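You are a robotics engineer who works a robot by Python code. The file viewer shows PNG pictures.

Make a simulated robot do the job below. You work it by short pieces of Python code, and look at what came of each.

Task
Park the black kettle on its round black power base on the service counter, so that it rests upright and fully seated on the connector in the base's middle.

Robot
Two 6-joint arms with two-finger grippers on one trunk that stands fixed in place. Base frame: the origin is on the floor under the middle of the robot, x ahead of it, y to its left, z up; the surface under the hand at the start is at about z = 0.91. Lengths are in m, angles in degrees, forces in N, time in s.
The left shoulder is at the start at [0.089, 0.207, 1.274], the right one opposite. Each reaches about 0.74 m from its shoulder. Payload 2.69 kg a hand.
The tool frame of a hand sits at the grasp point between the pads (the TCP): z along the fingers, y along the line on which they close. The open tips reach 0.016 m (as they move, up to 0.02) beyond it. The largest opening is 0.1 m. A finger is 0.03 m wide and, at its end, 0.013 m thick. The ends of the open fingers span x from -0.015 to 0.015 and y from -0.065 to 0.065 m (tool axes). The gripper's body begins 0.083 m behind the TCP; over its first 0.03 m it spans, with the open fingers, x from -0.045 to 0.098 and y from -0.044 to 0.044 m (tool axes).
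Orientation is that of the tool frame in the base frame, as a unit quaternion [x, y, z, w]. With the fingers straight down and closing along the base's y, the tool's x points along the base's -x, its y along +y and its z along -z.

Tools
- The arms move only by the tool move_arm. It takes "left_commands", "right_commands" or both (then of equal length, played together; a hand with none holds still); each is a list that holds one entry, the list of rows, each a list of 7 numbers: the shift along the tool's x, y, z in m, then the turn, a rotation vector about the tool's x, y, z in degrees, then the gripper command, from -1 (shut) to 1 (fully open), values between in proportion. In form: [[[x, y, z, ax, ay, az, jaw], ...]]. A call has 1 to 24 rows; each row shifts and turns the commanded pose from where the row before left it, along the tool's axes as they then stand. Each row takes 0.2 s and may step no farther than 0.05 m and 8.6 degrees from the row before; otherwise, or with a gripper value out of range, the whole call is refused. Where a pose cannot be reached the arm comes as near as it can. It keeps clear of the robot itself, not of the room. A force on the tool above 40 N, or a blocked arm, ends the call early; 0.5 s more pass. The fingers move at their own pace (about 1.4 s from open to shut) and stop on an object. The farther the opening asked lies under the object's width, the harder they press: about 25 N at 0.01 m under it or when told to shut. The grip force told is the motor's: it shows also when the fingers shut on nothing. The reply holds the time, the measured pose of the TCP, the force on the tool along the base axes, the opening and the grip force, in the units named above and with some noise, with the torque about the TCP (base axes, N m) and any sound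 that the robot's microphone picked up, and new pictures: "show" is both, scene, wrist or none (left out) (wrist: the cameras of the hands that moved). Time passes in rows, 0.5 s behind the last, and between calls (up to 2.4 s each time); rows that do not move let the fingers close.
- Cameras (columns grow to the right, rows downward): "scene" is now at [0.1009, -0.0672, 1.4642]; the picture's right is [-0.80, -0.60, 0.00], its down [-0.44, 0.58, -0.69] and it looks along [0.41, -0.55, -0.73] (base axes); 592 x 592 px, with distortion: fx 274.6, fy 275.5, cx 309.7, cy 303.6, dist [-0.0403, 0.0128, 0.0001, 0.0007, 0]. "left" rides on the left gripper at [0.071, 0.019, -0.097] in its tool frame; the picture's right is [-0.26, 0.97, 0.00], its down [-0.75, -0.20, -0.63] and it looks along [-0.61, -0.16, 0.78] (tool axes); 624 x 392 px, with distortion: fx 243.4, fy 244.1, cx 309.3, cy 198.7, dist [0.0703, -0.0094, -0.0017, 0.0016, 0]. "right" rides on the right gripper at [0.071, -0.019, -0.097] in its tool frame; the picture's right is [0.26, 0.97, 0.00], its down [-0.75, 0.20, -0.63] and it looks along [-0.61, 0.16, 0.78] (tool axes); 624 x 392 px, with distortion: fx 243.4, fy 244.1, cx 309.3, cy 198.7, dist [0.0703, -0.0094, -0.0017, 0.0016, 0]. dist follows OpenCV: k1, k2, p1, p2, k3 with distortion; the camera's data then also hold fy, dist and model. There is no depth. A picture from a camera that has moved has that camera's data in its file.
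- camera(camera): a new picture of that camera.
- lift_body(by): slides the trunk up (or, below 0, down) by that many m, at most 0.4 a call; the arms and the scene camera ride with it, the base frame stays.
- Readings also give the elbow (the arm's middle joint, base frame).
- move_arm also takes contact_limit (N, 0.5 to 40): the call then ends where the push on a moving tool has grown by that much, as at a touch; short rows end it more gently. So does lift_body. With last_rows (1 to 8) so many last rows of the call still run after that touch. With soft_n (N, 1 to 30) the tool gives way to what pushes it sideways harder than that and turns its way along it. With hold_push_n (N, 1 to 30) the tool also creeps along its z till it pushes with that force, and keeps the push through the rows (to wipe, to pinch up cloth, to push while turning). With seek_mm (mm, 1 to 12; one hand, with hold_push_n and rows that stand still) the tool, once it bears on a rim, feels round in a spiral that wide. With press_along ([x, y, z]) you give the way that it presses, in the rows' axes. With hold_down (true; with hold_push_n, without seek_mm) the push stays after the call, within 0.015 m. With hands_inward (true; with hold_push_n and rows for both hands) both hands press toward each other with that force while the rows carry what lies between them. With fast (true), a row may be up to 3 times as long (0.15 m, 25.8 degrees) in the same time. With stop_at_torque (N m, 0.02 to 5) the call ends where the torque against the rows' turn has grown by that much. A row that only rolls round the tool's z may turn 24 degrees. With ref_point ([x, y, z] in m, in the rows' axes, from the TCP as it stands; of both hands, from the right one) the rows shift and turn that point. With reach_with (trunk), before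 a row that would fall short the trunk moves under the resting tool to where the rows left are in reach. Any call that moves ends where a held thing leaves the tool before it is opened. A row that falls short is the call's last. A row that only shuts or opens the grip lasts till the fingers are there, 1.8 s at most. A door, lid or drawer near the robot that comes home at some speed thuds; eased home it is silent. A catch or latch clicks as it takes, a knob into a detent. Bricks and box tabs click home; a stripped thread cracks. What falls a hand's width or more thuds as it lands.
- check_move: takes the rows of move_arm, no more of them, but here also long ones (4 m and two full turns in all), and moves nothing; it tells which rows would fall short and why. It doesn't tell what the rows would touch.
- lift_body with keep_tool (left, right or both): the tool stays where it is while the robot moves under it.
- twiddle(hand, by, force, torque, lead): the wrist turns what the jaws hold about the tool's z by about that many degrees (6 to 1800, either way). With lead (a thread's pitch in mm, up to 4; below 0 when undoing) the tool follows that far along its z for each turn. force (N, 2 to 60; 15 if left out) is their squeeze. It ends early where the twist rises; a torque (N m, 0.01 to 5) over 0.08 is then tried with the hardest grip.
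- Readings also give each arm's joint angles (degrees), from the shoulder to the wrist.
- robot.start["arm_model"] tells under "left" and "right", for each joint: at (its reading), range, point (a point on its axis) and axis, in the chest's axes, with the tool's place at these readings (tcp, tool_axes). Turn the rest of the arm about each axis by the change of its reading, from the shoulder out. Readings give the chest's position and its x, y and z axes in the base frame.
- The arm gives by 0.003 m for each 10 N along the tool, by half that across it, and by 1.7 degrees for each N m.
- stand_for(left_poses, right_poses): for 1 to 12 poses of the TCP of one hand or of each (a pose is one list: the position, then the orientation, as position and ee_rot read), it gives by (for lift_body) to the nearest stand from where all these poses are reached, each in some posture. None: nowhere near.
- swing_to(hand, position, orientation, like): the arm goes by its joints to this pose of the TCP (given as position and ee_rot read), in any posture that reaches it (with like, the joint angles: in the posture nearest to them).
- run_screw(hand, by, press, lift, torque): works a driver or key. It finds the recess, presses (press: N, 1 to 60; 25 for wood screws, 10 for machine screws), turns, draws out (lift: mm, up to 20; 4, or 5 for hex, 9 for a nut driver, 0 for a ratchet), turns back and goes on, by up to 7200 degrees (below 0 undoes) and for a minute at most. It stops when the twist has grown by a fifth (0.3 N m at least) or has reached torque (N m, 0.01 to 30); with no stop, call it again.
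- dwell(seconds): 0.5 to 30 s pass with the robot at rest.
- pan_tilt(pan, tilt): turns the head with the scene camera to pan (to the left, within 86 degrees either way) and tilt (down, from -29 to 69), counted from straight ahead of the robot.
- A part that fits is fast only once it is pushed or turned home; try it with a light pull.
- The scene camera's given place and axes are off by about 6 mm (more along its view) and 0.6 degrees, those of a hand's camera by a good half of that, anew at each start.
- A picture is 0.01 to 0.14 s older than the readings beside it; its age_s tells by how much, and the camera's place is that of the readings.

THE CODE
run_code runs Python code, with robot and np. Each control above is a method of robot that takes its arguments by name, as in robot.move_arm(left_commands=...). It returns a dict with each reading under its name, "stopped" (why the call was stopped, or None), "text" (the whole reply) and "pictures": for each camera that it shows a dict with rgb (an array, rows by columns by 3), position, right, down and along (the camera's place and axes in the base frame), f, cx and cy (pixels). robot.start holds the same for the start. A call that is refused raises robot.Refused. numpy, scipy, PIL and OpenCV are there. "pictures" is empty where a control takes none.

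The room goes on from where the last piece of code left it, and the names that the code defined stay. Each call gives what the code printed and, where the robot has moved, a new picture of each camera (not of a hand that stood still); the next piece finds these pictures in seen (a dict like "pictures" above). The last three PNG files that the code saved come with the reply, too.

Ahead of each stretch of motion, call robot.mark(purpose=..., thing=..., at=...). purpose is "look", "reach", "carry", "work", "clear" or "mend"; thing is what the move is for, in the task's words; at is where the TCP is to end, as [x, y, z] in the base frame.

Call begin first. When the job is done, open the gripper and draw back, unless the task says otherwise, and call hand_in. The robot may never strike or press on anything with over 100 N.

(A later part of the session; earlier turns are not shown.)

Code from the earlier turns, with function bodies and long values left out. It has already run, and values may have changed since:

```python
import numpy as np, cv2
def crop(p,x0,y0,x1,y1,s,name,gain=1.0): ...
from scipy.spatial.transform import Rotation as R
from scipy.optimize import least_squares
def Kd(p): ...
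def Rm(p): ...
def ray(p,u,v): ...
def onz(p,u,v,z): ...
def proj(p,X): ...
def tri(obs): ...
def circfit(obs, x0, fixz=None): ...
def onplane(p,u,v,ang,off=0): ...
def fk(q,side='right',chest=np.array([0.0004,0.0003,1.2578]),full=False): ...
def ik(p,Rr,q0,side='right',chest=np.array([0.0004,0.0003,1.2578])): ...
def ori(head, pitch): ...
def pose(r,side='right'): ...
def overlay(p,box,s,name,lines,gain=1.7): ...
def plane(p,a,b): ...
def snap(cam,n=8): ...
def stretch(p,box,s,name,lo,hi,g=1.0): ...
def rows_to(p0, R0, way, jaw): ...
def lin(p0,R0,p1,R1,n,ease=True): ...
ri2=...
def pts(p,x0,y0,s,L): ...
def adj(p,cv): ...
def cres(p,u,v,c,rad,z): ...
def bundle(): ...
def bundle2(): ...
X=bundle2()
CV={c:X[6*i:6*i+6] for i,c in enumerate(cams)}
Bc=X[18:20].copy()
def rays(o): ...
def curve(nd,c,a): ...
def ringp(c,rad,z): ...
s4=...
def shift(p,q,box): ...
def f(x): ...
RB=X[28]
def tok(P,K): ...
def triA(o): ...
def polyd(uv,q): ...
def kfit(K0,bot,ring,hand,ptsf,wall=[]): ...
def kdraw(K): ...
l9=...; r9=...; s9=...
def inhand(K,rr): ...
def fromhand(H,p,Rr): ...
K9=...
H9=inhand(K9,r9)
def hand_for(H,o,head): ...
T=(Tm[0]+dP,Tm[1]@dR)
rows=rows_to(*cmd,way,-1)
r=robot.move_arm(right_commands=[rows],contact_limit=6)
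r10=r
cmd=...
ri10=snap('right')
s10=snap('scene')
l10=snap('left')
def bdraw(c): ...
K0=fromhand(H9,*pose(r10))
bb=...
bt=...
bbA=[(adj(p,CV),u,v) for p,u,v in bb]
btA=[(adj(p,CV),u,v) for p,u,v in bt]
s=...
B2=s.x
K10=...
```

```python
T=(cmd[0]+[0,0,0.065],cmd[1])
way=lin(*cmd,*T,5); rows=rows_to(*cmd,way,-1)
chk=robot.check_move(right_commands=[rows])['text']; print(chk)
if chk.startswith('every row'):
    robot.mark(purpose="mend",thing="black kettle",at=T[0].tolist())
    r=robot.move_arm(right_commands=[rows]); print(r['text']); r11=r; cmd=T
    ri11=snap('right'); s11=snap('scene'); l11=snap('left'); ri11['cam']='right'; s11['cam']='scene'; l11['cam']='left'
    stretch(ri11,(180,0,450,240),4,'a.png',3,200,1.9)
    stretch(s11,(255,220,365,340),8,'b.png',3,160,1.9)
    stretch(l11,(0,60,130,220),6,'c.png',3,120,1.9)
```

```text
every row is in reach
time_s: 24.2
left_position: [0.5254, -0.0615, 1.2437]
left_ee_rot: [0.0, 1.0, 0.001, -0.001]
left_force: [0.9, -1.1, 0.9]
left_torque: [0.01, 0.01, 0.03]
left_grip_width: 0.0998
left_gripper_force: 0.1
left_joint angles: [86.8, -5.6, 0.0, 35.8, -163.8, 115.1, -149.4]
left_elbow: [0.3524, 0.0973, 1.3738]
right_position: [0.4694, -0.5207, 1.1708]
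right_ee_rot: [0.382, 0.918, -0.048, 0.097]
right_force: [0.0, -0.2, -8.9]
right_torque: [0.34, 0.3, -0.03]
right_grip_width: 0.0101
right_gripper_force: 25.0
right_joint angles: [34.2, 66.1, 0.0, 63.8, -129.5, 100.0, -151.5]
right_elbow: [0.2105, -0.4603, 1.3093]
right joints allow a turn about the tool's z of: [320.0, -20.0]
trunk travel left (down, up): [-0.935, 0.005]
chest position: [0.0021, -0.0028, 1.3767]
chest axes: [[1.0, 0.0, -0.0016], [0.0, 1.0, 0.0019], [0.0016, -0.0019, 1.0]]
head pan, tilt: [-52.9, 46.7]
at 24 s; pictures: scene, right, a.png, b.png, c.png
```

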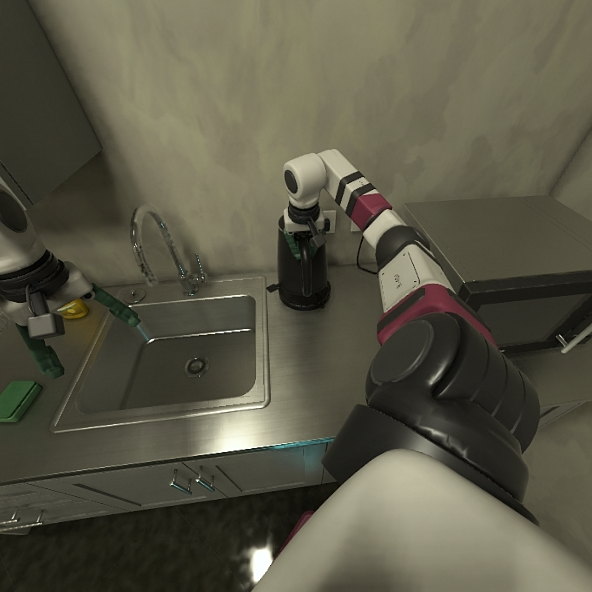

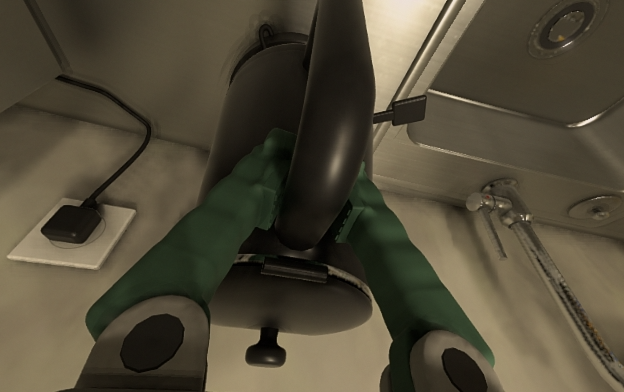

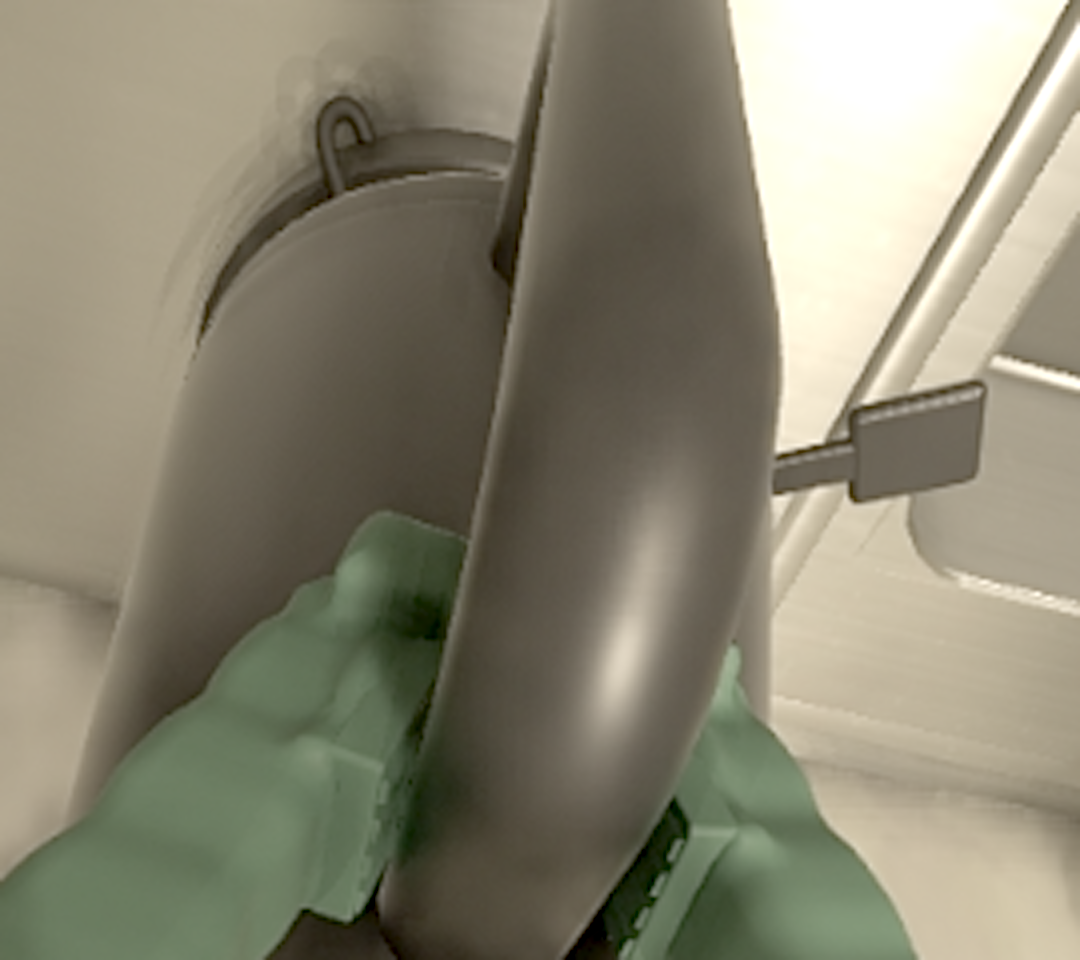

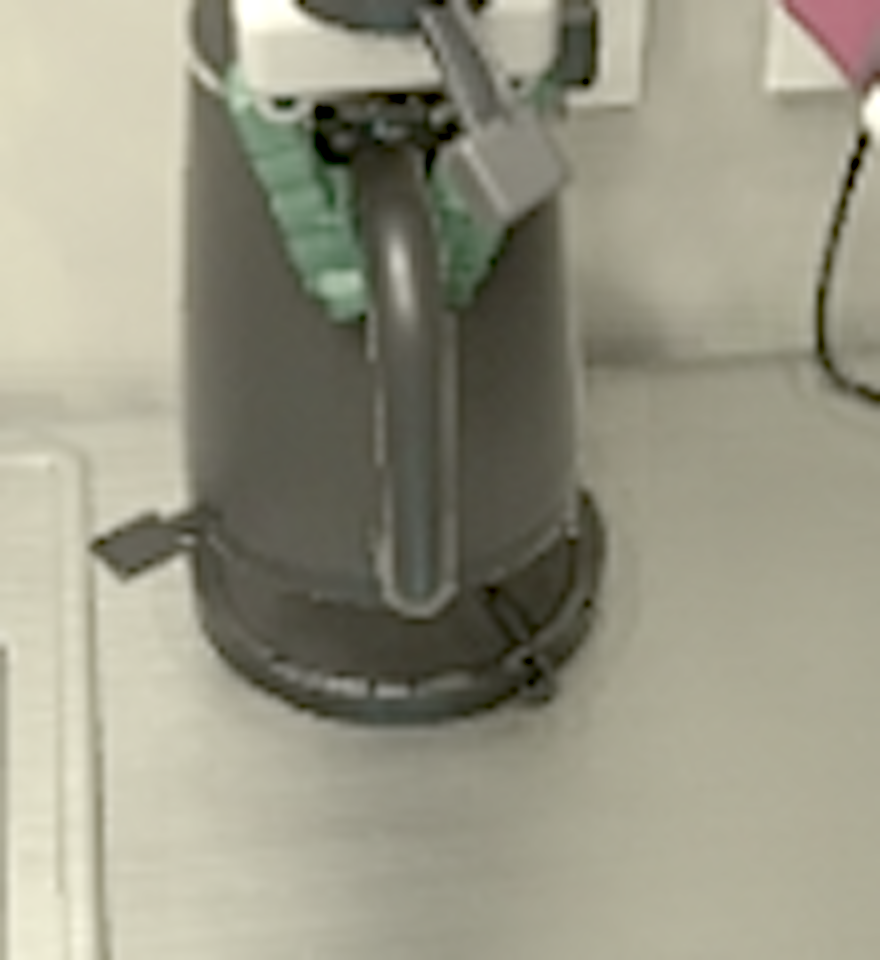

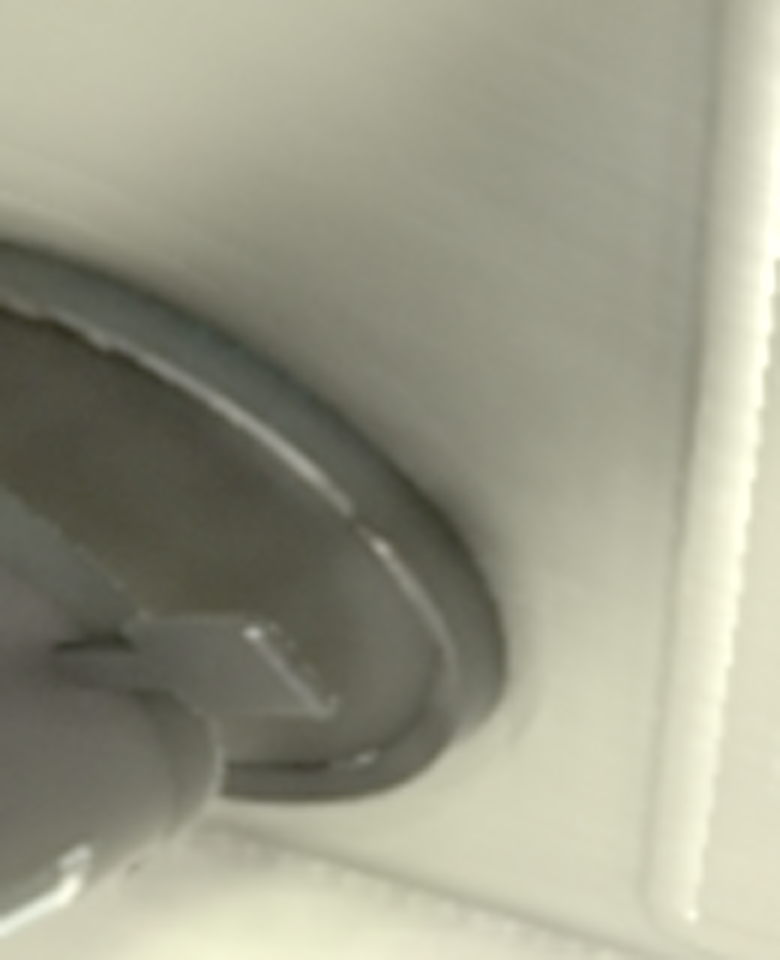

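```python
bb=pts(l11,0,60,6,[(20,242),(130,279),(260,350),(350,418),(430,497),(480,570),(505,650)])+pts(ri11,180,0,4,[(205,310),(235,250),(290,190),(400,133),(450,129),(505,140)])+pts(s11,255,220,8,[(205,630),(250,683),(320,716),(400,726),(470,716),(580,640),(600,595)])
bt=pts(l11,0,60,6,[(240,796),(300,802),(350,797),(400,782),(435,757)])+pts(s11,255,220,8,[(590,495),(602,530)])
bbA=[(adj(p,CV),u,v) for p,u,v in bb]; btA=[(adj(p,CV),u,v) for p,u,v in bt]
s=least_squares(lambda c:[cres(p,u,v,c,X[26],X[27]) for p,u,v in bbA]+[cres(p,u,v,c,X[24],X[25]) for p,u,v in btA],B2,x_scale=.01,loss='soft_l1'); B3=s.x; print(B3,B3-Bc,np.linalg.norm(B3-Bc),s.fun.round(1))
for nm,sl in(('left',slice(0,7)),('right',slice(7,13)),('scene',slice(13,20))):
    ob=bbA[sl]; ot={'left':btA[:5],'right':[],'scene':btA[5:]}[nm]
    s=least_squares(lambda c:[cres(p,u,v,c,X[26],X[27]) for p,u,v in ob]+[cres(p,u,v,c,X[24],X[25]) for p,u,v in ot],B2,x_scale=.01); print(nm,s.x,s.fun.round(1))
K0=fromhand(inhand(K10,r10),*pose(r11))
K11=kfit(K0,pts(ri11,180,0,4,[(240,272),(310,212),(380,182),(450,171),(500,174)])+pts(s11,255,220,8,[(225,553),(290,590),(350,603),(510,578),(560,535)])+pts(l11,0,60,6,[(10,490),(70,548),(120,595),(212,725),(222,770)]),
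  [],[],[('sw',pts(ri11,180,0,4,[(917,442)])[0]),('sw',pts(s11,255,220,8,[(140,545)])[0]),('sw',pts(l11,0,60,6,[(235,665)])[0]),('hA',(ri11,180+243/3-.33,820/3-.33)),('hB',(ri11,180+441/3-.33,843/3-.33))])
for K,rr in((K9,r9),(K10,r10),(K11,r11)): Hh=inhand(K,rr); print(Hh[0],Hh[1][:,2])
print('cord',triA(pts(ri11,180,0,4,[(343,103)])+pts(s11,255,220,8,[(542,695)])),onz(adj(s11,CV),255+495/8,220+597/8,.93),onz(adj(s11,CV),255+525/8,220+645/8,.93))
overlay(adj(ri11,CV),(180,0,450,240),4,'a.png',kdraw(K11)[:1]+bdraw(B3),1.9)
overlay(adj(s11,CV),(255,220,365,340),8,'b.png',kdraw(K11)[:1]+bdraw(B3),1.9)
stretch(ri11,(235,10,315,70),12,'c.png',3,90,1.5)
```

```text
[ 0.5445 -0.6097] [ 0.0202 -0.0306] 0.03663785927755089 [-0.9 -1.7 -1.6 -1.2 -0.8 -0.3  0.7 -1.2  1.   2.5  0.8  0.6  1.3  0.8
  0.1 -0.3 -0.5 -0.6  0.1  0.3  0.9  0.6  0.8  0.9  1.1 -0.4 -0.4]
left [ 0.5423 -0.608 ] [ 0.5 -0.4 -0.5 -0.3 -0.2  0.1  0.6 -0.1 -0.4 -0.3 -0.1  0.2]
right [ 0.5455 -0.6104] [-1.5  0.4  1.5 -0.4 -0.7  0.1]
scene [ 0.5434 -0.6097] [ 0.7  0.1 -0.2 -0.4 -0.4  0.5  0.6 -0.2 -0.1]
origin [ 0.5234 -0.5794  1.0087] axis [0.0031 0.0079 1.    ] tilt 0.5 heading 134.9 lowest [ 0.5525 -0.5052  1.008 ]
[ 0.5  0.4  0.1 -0.3 -0.2 -0.4 -0.7 -0.8 -1.3 -0.7 -1.9 -0.2 -0.  -0.
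 -0.3  0.6 -1.2 -0.3  0.3  1.1  0.1  1.3 -3.  -1.2  1.1]
[-0.045  -0.001   0.1738] [-0.2058 -0.0077 -0.9786]
[-0.0422  0.0009  0.1754] [-0.2156 -0.0026 -0.9765]
[-0.043  -0.0006  0.1755] [-0.2114 -0.0063 -0.9774]
cord (array([ 0.4458, -0.5839,  0.916 ]), [array([0.6, 0.2]), array([ 0.2, -0. ])]) [ 0.485  -0.6054  0.93  ] [ 0.4586 -0.5905  0.93  ]
at 24 s; pictures: a.png, b.png, c.png
```

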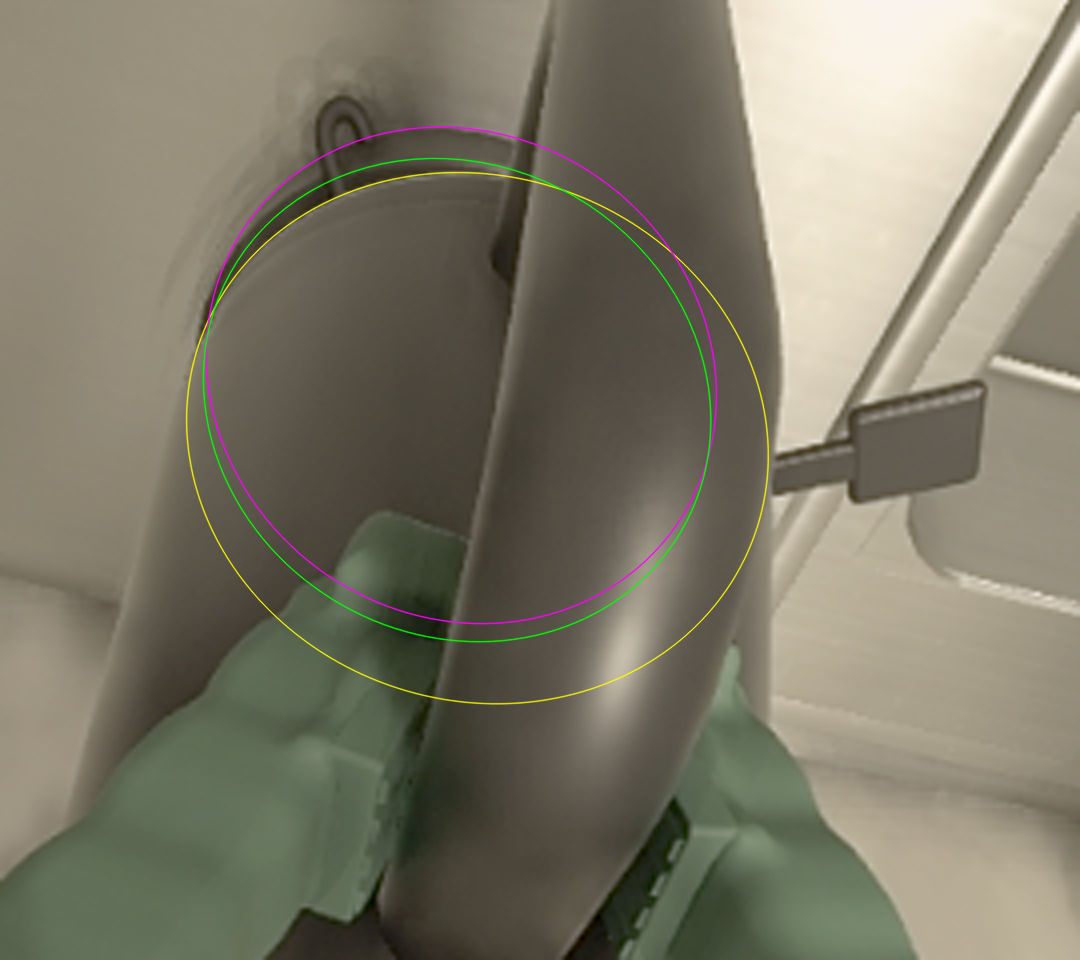

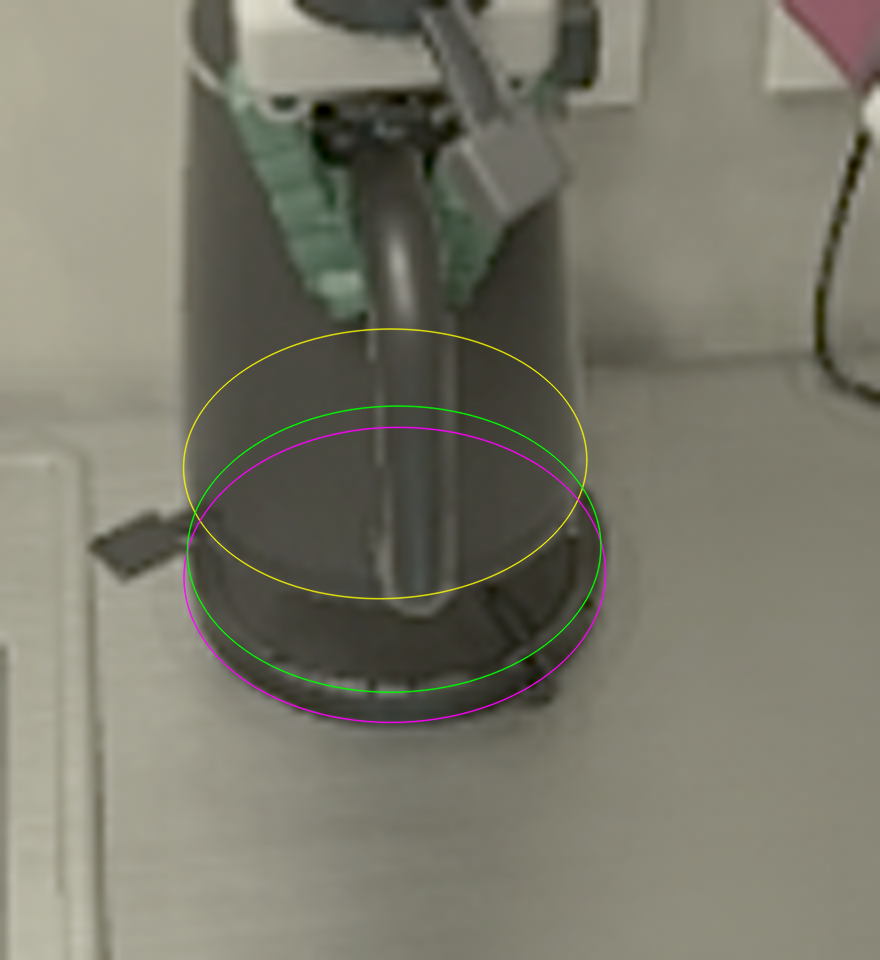

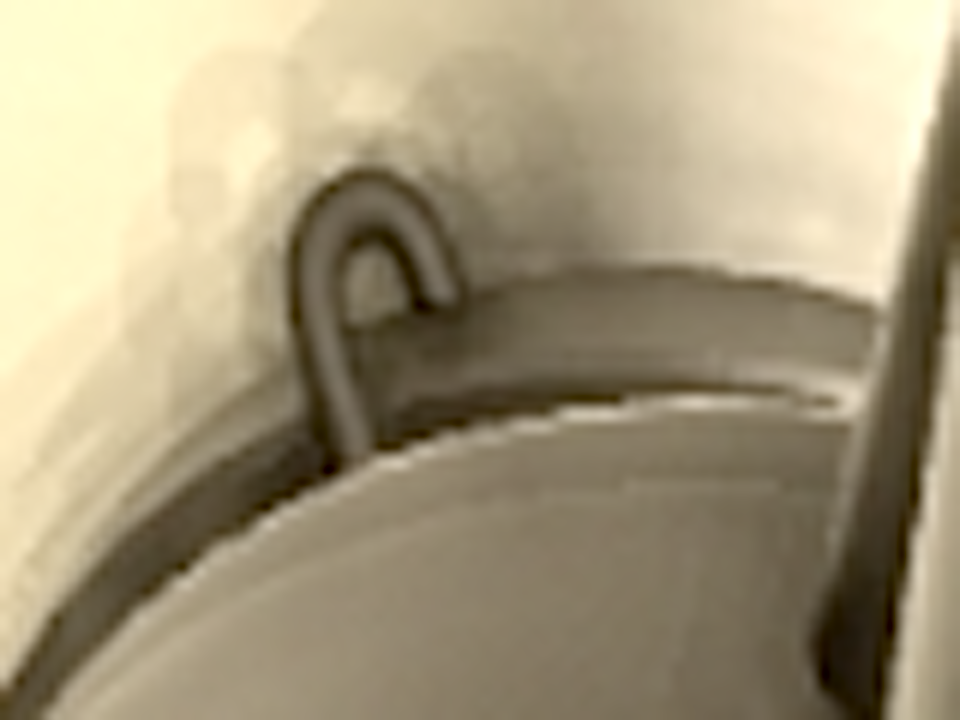

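```python
B3=np.array([0.5442,-0.6095])
Hs=[inhand(K10,r10),inhand(K11,r11)]
H=(np.mean([h[0] for h in Hs],0),R.from_matrix([h[1] for h in Hs]).mean().as_matrix())
# measured-vs-commanded offset, mean of the last two stops
dP=np.mean([cmd[0]-pose(r11)[0],cmd[0]-[0,0,.065]-pose(r10)[0]],0); dR=R.from_matrix([pose(r11)[1].T@cmd[1],pose(r10)[1].T@cmd[1]]).mean().as_matrix()
Tm=hand_for(H,np.r_[B3,0.950],-45); T=(Tm[0]+dP,Tm[1]@dR); print(T[0]-cmd[0],np.degrees(R.from_matrix(cmd[1].T@T[1]).as_rotvec()))
way=lin(*cmd,*T,8)
for i,(fl,fz) in enumerate(zip([.15,.42,.7,.9,1,1,1,1],[.02,.08,.2,.37,.57,.76,.91,1])):
    d=T[0]-cmd[0]; way[i]=(cmd[0]+d*[fl,fl,fz],way[i][1])
rows=rows_to(*cmd,way,-1)
chk=robot.check_move(right_commands=[rows])['text']; print(chk)
if chk.startswith('every row'):
    robot.mark(purpose="carry",thing="black kettle",at=T[0].tolist())
    r=robot.move_arm(right_commands=[rows],contact_limit=3); print(r['text']); r12=r
    if r['stopped'] is None: cmd=T
    ri12=snap('right'); s12=snap('scene'); l12=snap('left'); ri12['cam']='right'; s12['cam']='scene'; l12['cam']='left'
    K0=fromhand(H,*pose(r12)); print(K0[0],K0[1][:,2])
    overlay(adj(ri12,CV),(180,0,450,240),4,'a.png',kdraw(K0)[:1]+bdraw(B3)[:1],1.9)
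    overlay(adj(s12,CV),(255,220,365,340),8,'b.png',kdraw(K0)[:1]+bdraw(B3)[:1],1.9)
    overlay(adj(l12,CV),(0,60,130,220),6,'c.png',kdraw(K0)[:1]+bdraw(B3)[:1],2.2)
```

```text
[ 0.019  -0.032  -0.0583] [-0.431   0.1048  0.336 ]
every row is in reach
time_s: 27.9
left_position: [0.5252, -0.061, 1.2438]
left_ee_rot: [0.0, 1.0, 0.0, -0.001]
left_force: [-0.3, -0.7, 0.0]
left_torque: [-0.02, -0.02, 0.0]
left_grip_width: 0.0998
left_gripper_force: 0.0
left_joint angles: [86.8, -5.6, 0.0, 35.8, -163.8, 115.1, -149.4]
left_elbow: [0.3524, 0.0973, 1.3738]
right_position: [0.4887, -0.5515, 1.1134]
right_ee_rot: [0.382, 0.918, -0.044, 0.099]
right_force: [-0.4, -0.2, -7.2]
right_torque: [0.27, 0.28, 0.03]
right_grip_width: 0.0101
right_gripper_force: 25.2
right_joint angles: [37.2, 60.5, 0.0, 46.4, -135.9, 88.3, -161.7]
right_elbow: [0.2283, -0.4453, 1.2978]
right joints allow a turn about the tool's z of: [330.0, -10.0]
trunk travel left (down, up): [-0.935, 0.005]
chest position: [0.0019, -0.0023, 1.3767]
chest axes: [[1.0, 0.0001, -0.0014], [-0.0001, 1.0, 0.0015], [0.0014, -0.0015, 1.0]]
head pan, tilt: [-52.9, 46.7]
[ 0.5441 -0.6083  0.9512] [-0.0008  0.0018  1.    ]
at 28 s; pictures: scene, right, a.png, b.png, c.png
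```

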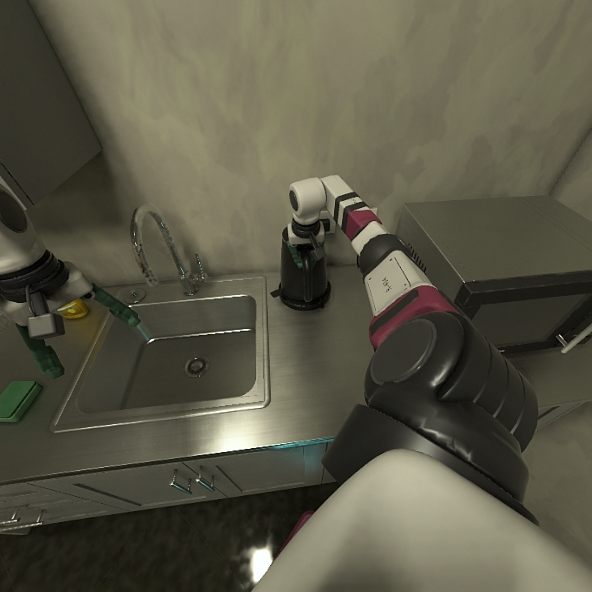

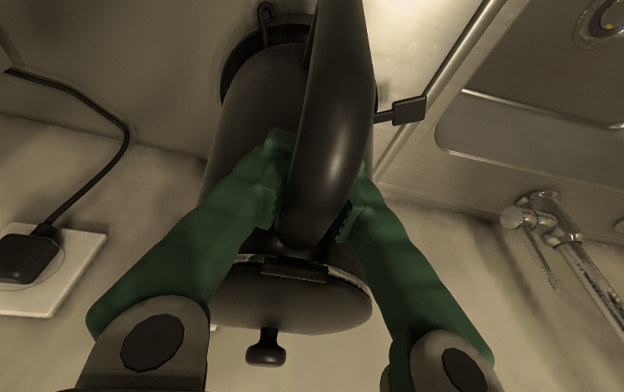

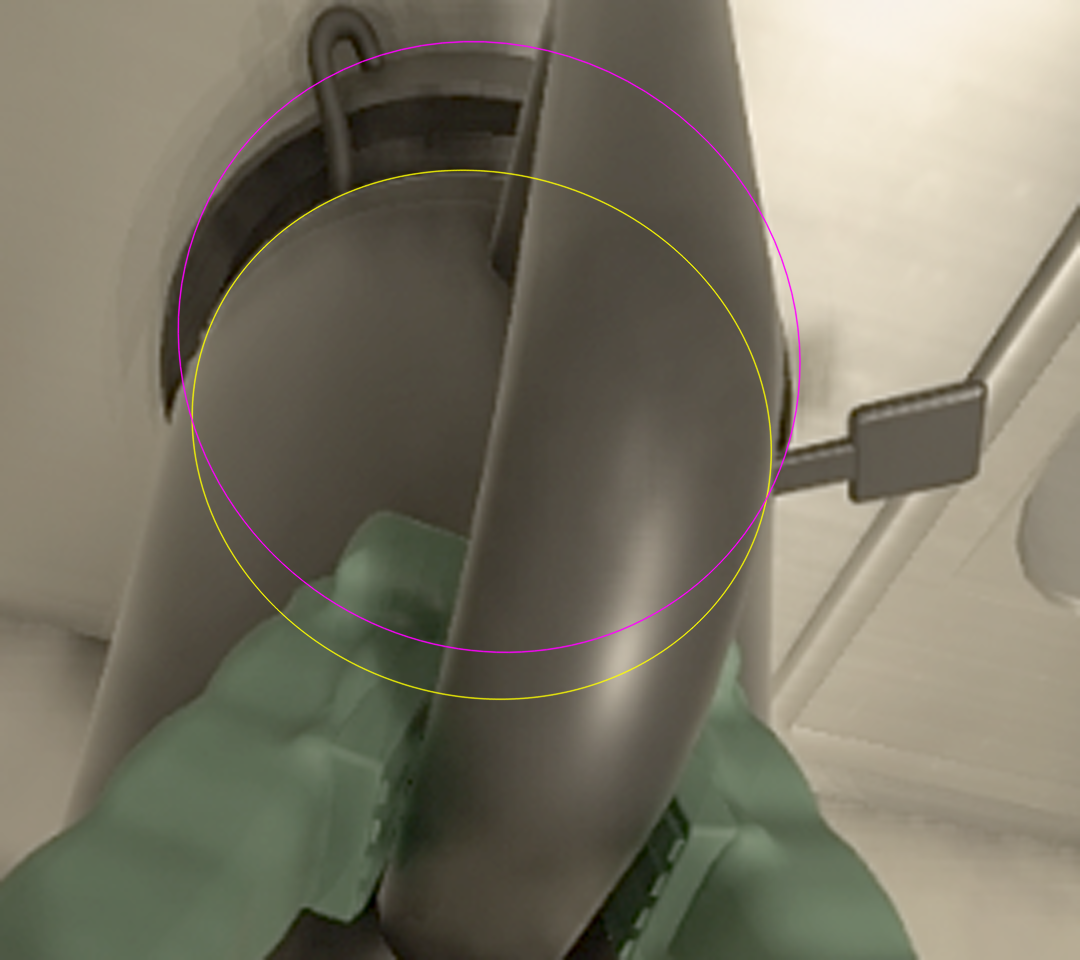

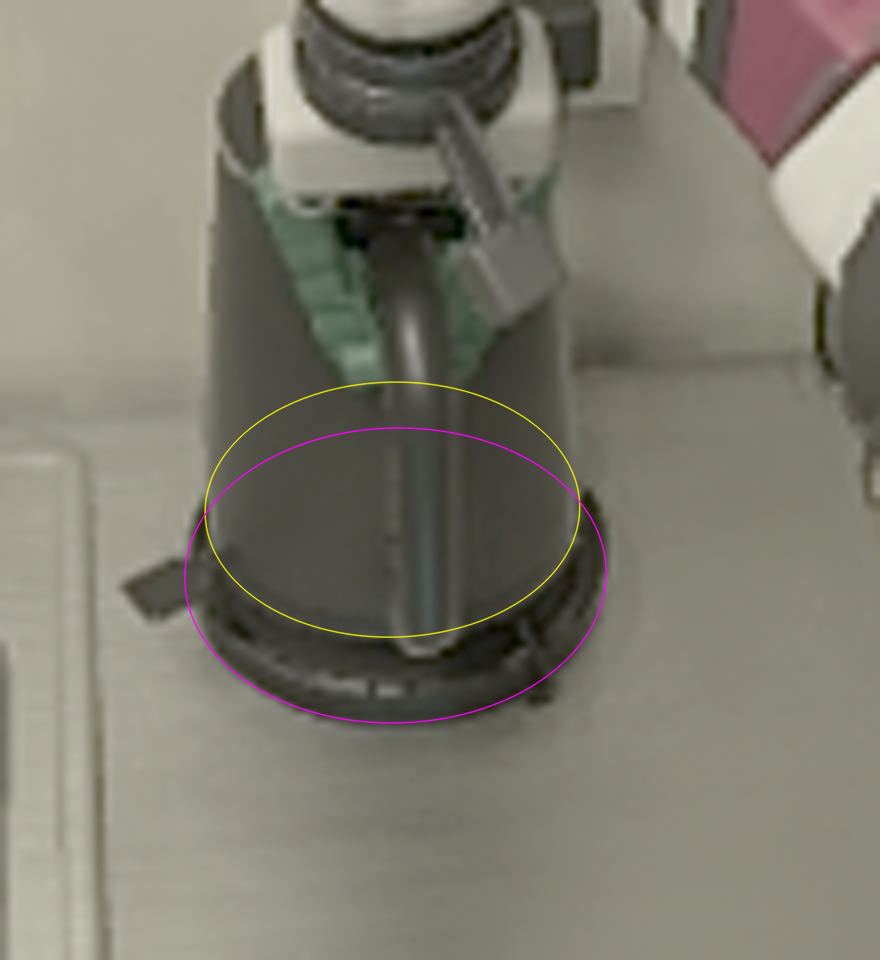

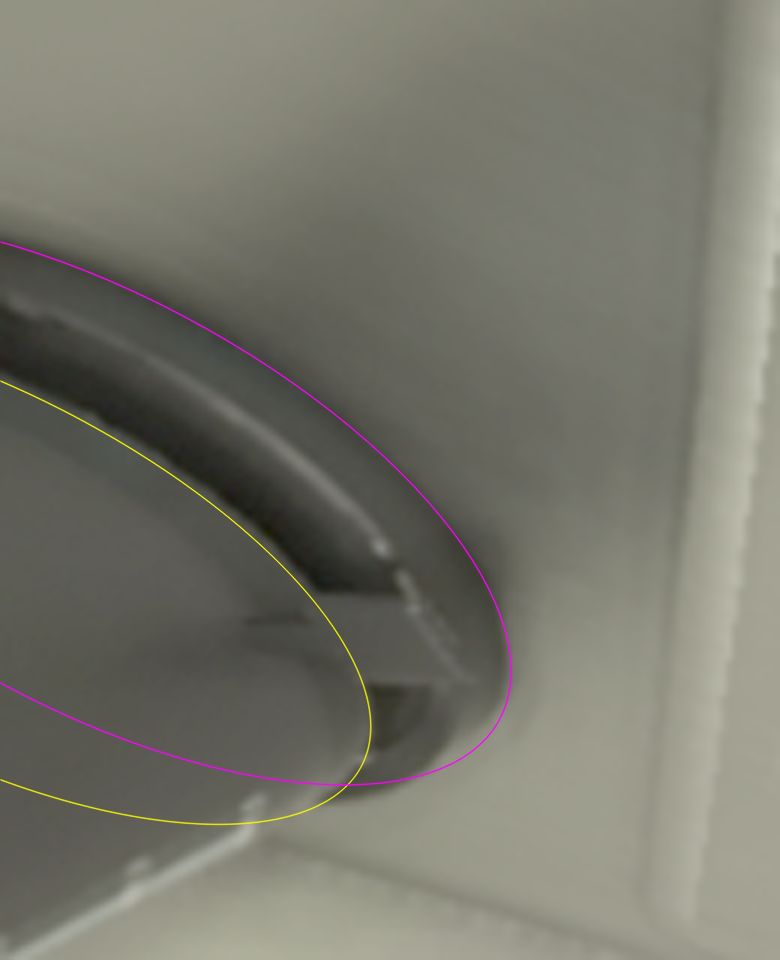

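```python
stretch(ri12,(205,0,395,130),6,'a.png',3,110,1.7)
stretch(s12,(268,262,340,318),13,'b.png',3,120,1.7)
stretch(l12,(0,80,110,210),7,'c.png',3,90,1.7)
```

```text
at 28 s; pictures: a.png, b.png, c.png
```

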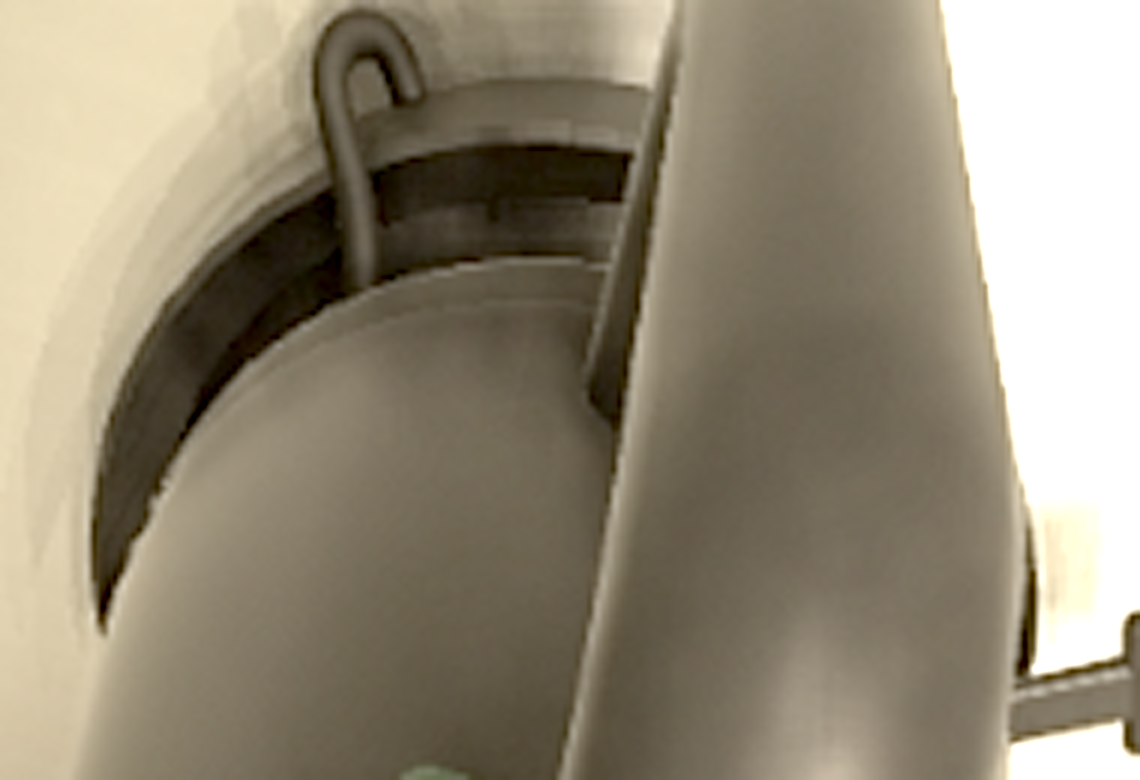

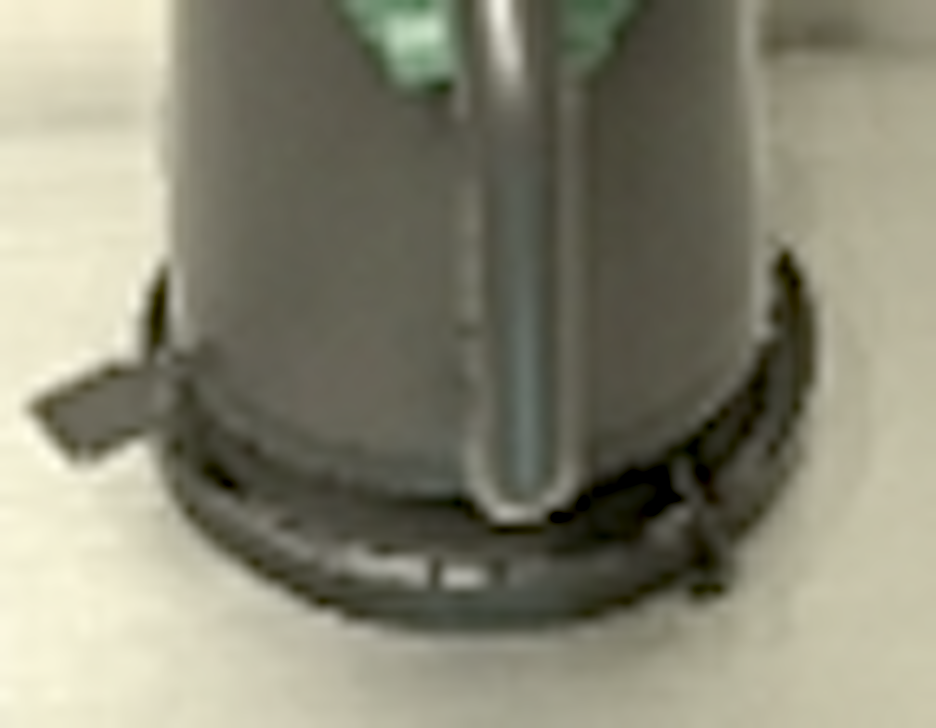

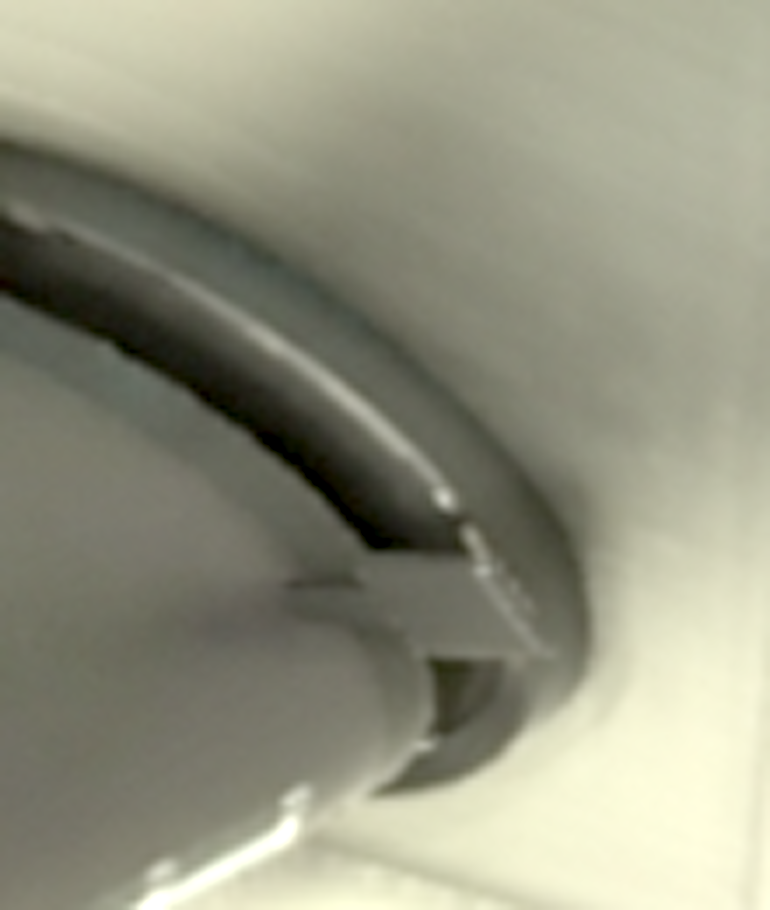

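```python
zk=K0[0][2]
D={'right':(pts(ri12,205,0,6,[(440,90),(510,80),(580,80),(640,89),(240,222),(170,296),(125,380),(1037,580)]),pts(ri12,205,0,6,[(91,520),(97,600),(1033,650)]),pts(ri12,205,0,6,[(180,445),(240,370),(310,315),(400,275),(500,258),(600,263)])),
   'scene':(pts(s12,268,262,13,[(165,470),(230,550),(320,607),(420,632),(520,633),(620,607),(760,505),(803,430)]),pts(s12,268,262,13,[(142,320),(158,275),(795,250),(818,330)]),pts(s12,268,262,13,[(205,415),(280,465),(360,493),(440,503),(600,485),(690,440),(748,378)])),
   'left':(pts(l12,0,80,7,[(20,143),(150,188),(290,265),(400,350),(500,452),(565,540),(591,620)]),pts(l12,0,80,7,[(390,796),(450,785),(500,757)]),pts(l12,0,80,7,[(10,294),(110,345),(210,405),(300,475),(362,543),(428,660),(434,710)]))}
for k,(ob,ot,ok) in D.items():
    f_=lambda L:[(adj(p,CV),u,v) for p,u,v in L]; ob,ot,ok=f_(ob),f_(ot),f_(ok)
    s=least_squares(lambda c:[cres(p,u,v,c,X[26],X[27]) for p,u,v in ob]+[cres(p,u,v,c,X[24],X[25]) for p,u,v in ot],B3,x_scale=.01)
    s2_=least_squares(lambda c:[cres(p,u,v,c,RB,zk) for p,u,v in ok],B3,x_scale=.01)
    print(k,'base',s.x,'kettle',s2_.x,'need',s.x-s2_.x,s.fun.round(1),s2_.fun.round(1))
```

```text
right base [ 0.5452 -0.6124] kettle [ 0.5436 -0.6097] need [ 0.0016 -0.0028] [-0.5 -0.4 -0.4 -0.3  2.7  0.9 -0.5 -0.3 -2.2 -1.6 -1. ] [ 0.1  0.1 -0.1 -0.2 -0.   0.2]
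scene base [ 0.5433 -0.6106] kettle [ 0.5405 -0.6032] need [ 0.0028 -0.0074] [ 0.7  0.3 -0.4 -0.6 -0.6 -0.2  0.8  0.8 -0.2 -0.1 -0.6 -0.4] [-0.3  0.   0.1  0.2 -0.1 -0.1 -0.1]
left base [ 0.5432 -0.6091] kettle [ 0.5414 -0.6048] need [ 0.0018 -0.0043] [-0.1 -0.7 -0.6  0.1  0.7  0.2  0.2 -0.3 -0.5 -0.2] [ 0.1  0.2 -0.2 -0.3  0.1  0.2 -0.1]
at 28 s; pictures: none, as the robot has not moved
```

```python
d=np.array([0.0018,-0.0035,0])
way=[(cmd[0]+d*fl+[0,0,-dz],cmd[1]) for fl,dz in[(.6,.004),(1,.010),(1,.016),(1,.021),(1,.025),(1,.028),(1,.031),(1,.034),(1,.037),(1,.040)]]
rows=rows_to(*cmd,way,-1)
chk=robot.check_move(right_commands=[rows])['text']; print(chk)
if chk.startswith('every row'):
    robot.mark(purpose="carry",thing="black kettle",at=(cmd[0]+d+[0,0,-.031]).tolist())
    r=robot.move_arm(right_commands=[rows],contact_limit=7); print(r['text']); r13=r
    ri13=snap('right'); s13=snap('scene'); l13=snap('left'); ri13['cam']='right'; s13['cam']='scene'; l13['cam']='left'
    K0=fromhand(H,*pose(r13)); print(K0[0],K0[1][:,2])
    stretch(ri13,(205,0,395,130),6,'a.png',3,110,1.7)
    stretch(s13,(268,262,340,318),13,'b.png',3,120,1.7)
    stretch(l13,(0,80,110,210),7,'c.png',3,90,1.7)
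```

```text
every row is in reach
time_s: 29.6
left_position: [0.5236, -0.0606, 1.2446]
left_ee_rot: [0.0, 1.0, 0.0, -0.001]
left_force: [-0.6, 0.3, 0.4]
left_torque: [0.0, 0.01, -0.01]
left_grip_width: 0.0998
left_gripper_force: 0.1
left_joint angles: [86.8, -5.6, 0.0, 35.8, -163.8, 115.1, -149.4]
left_elbow: [0.3524, 0.0973, 1.3738]
right_position: [0.4899, -0.5546, 1.0964]
right_ee_rot: [0.381, 0.918, -0.046, 0.101]
right_force: [2.0, 0.5, -3.2]
right_torque: [0.0, 0.18, 0.06]
right_grip_width: 0.0101
right_gripper_force: 25.1
right_joint angles: [36.9, 59.1, 0.0, 43.3, -136.7, 84.8, -163.3]
right_elbow: [0.2323, -0.4432, 1.2897]
right joints allow a turn about the tool's z of: [330.0, 0.0]
trunk travel left (down, up): [-0.935, 0.005]
chest position: [0.0009, -0.0022, 1.3759]
chest axes: [[1.0, 0.0002, -0.0009], [-0.0002, 1.0, 0.0009], [0.0009, -0.0009, 1.0]]
head pan, tilt: [-52.9, 46.7]
stopped in row 6 (right hand): the force on the tool changed by as much as was asked; the commanded pose now lies on the row's line, as far along as the tool got
[ 0.5457 -0.6122  0.9347] [-0.0029  0.0072  1.    ]
at 30 s; pictures: scene, right, a.png, b.png, c.png
```

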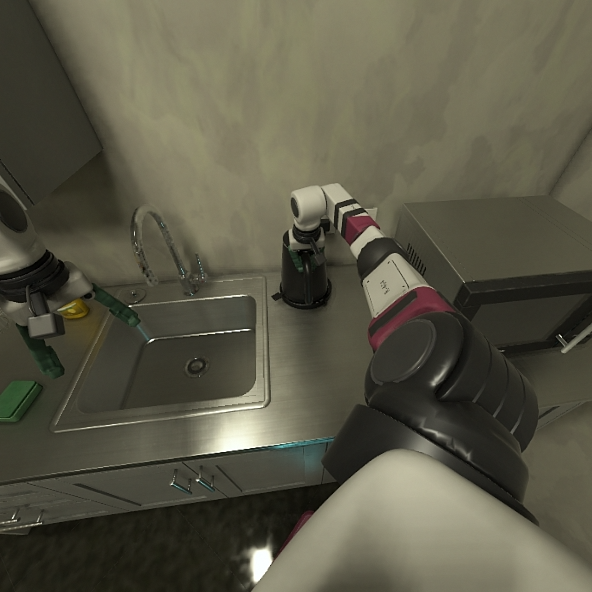

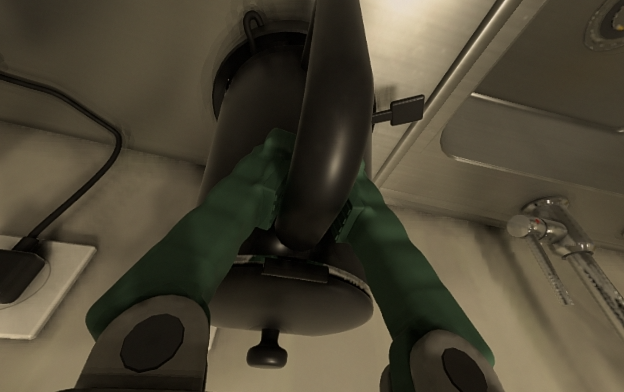

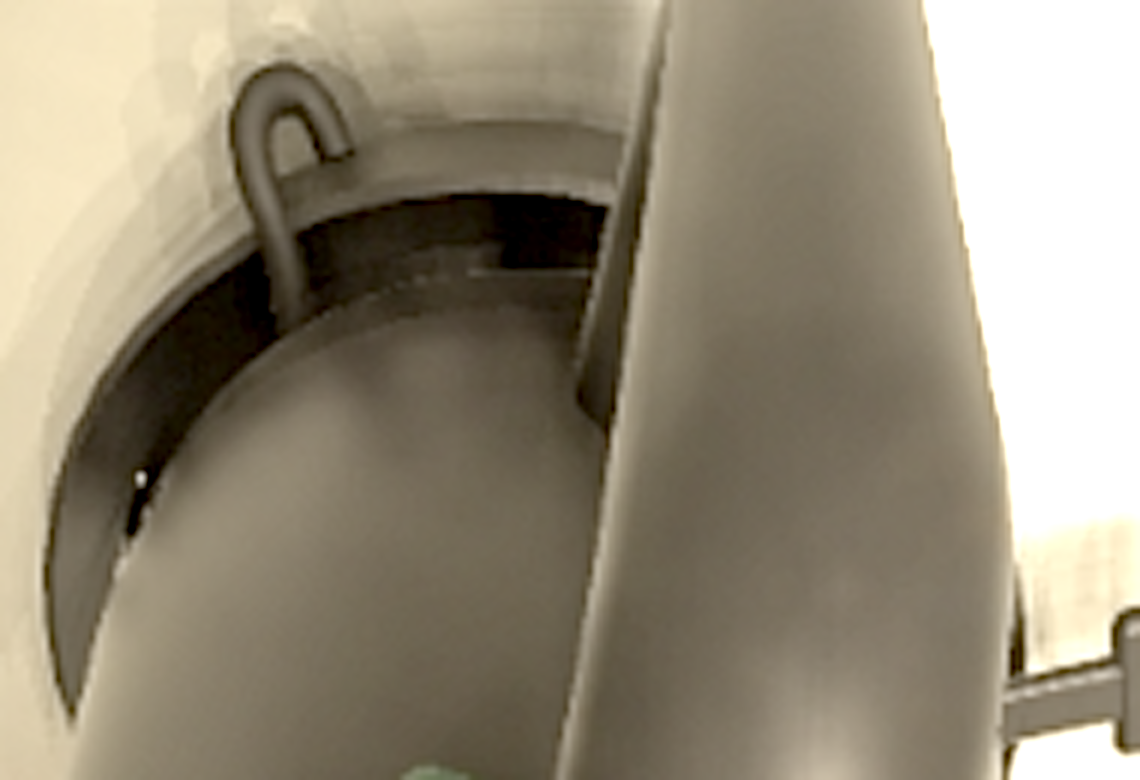

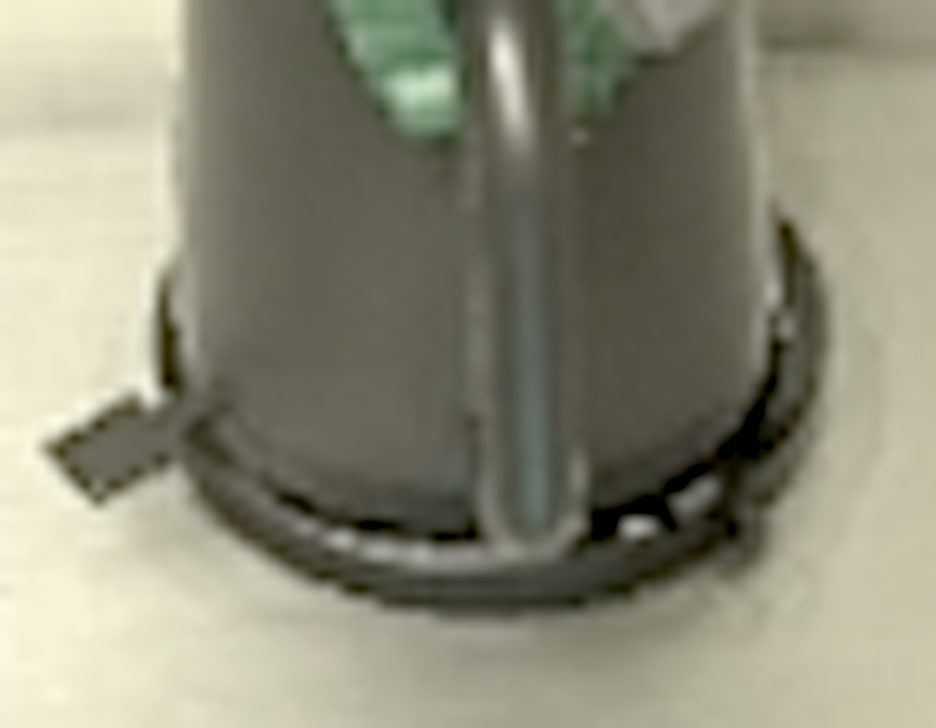

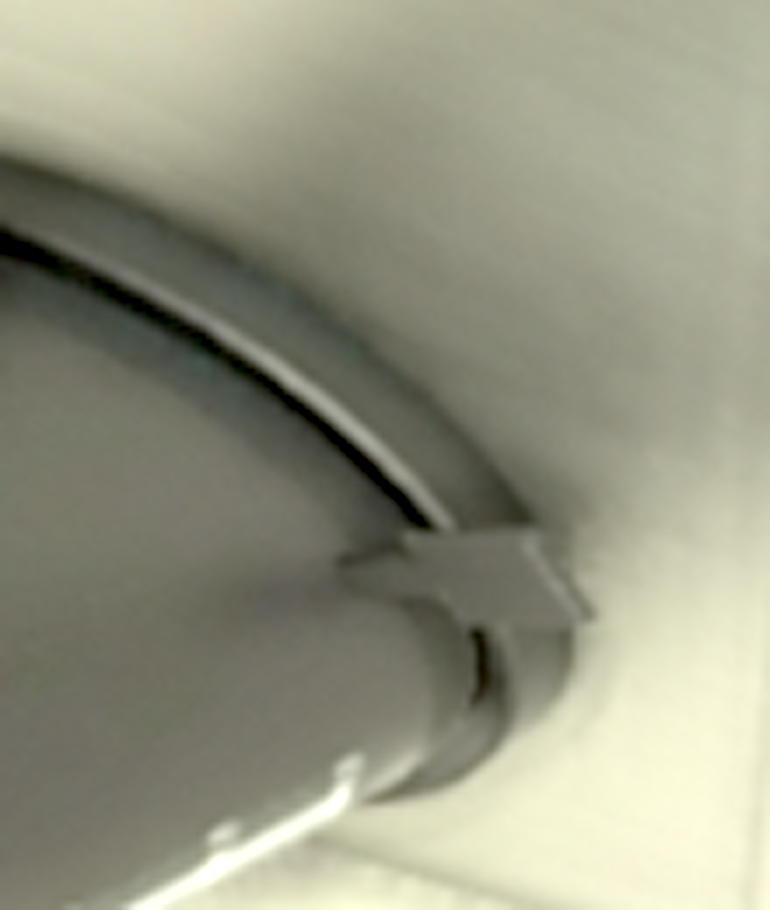

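```python
zk=K0[0][2]
D={'right':(pts(ri13,205,0,6,[(380,134),(450,121),(520,120),(610,130),(190,275),(120,345),(75,430),(1025,630)]),pts(ri13,205,0,6,[(45,570),(55,670),(1020,675)]),pts(ri13,205,0,6,[(170,460),(230,382),(300,326),(380,289),(480,271),(580,273)])),
   'scene':(pts(s13,268,262,13,[(185,465),(250,540),(340,593),(440,615),(540,614),(640,590),(775,495),(818,410)]),pts(s13,268,262,13,[(155,320),(170,270),(795,222),(828,310)]),pts(s13,268,262,13,[(215,450),(290,503),(370,531),(450,538),(610,517),(700,468),(758,405)])),
   'left':(pts(l13,0,80,7,[(20,160),(150,207),(290,287),(400,378),(490,465),(570,640)]),pts(l13,0,80,7,[(385,801),(440,789),(490,758)]),pts(l13,0,80,7,[(10,256),(110,297),(210,356),(310,428),(400,515),(472,640),(476,690)]))}
for k,(ob,ot,ok) in D.items():
    f_=lambda L:[(adj(p,CV),u,v) for p,u,v in L]; ob,ot,ok=f_(ob),f_(ot),f_(ok)
    s=least_squares(lambda c:[cres(p,u,v,c,X[26],X[27]) for p,u,v in ob]+[cres(p,u,v,c,X[24],X[25]) for p,u,v in ot],B3,x_scale=.01)
    s2_=least_squares(lambda c:[cres(p,u,v,c,RB,zk) for p,u,v in ok],B3,x_scale=.01)
    print(k,'base',s.x,'kettle',s2_.x,'need',s.x-s2_.x,s.fun.round(1),s2_.fun.round(1))
print('sink corner shift scene',shift(s12,s13,(245,268,272,295)),'left',shift(l12,l13,(105,195,140,230)))
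print('socket',onz(adj(s4,CV),324,226,1.10),onz(adj(s4,CV),324,233,1.085))
stretch(s13,(265,190,365,320),8,'a.png',3,160,1.7)
stretch(ri13,(0,0,320,392),3,'b.png',3,160,1.7)
stretch(l13,(0,60,200,392),3,'c.png',3,160,1.7)
```

```text
right base [ 0.5476 -0.6173] kettle [ 0.5478 -0.6125] need [-0.0002 -0.0048] [-0.8 -0.8 -0.5 -0.5  3.7  1.1 -0.5  0.3 -1.8 -1.4 -0. ] [ 0.3  0.1 -0.3 -0.4  0.1  0.3]
scene base [ 0.5436 -0.617 ] kettle [ 0.5418 -0.6068] need [ 0.0019 -0.0102] [ 0.6  0.2 -0.3 -0.4 -0.4 -0.2  0.5  0.8 -0.2 -0.1 -0.5 -0.3] [-0.3 -0.1  0.   0.3  0.1  0.  -0.3]
left base [ 0.5435 -0.615 ] kettle [ 0.5439 -0.6095] need [-0.0004 -0.0055] [ 0.  -0.7 -0.6  0.4  0.1  0.8 -0.3 -0.5 -0.4] [-0.  -0.3  0.1  0.1  0.2  0.  -0.1]
sink corner shift scene [0.0299 0.0092] left [0.0175 0.0768]
socket [ 0.5598 -0.7427  1.1   ] [ 0.5486 -0.7278  1.085 ]
at 30 s; pictures: a.png, b.png, c.png
```

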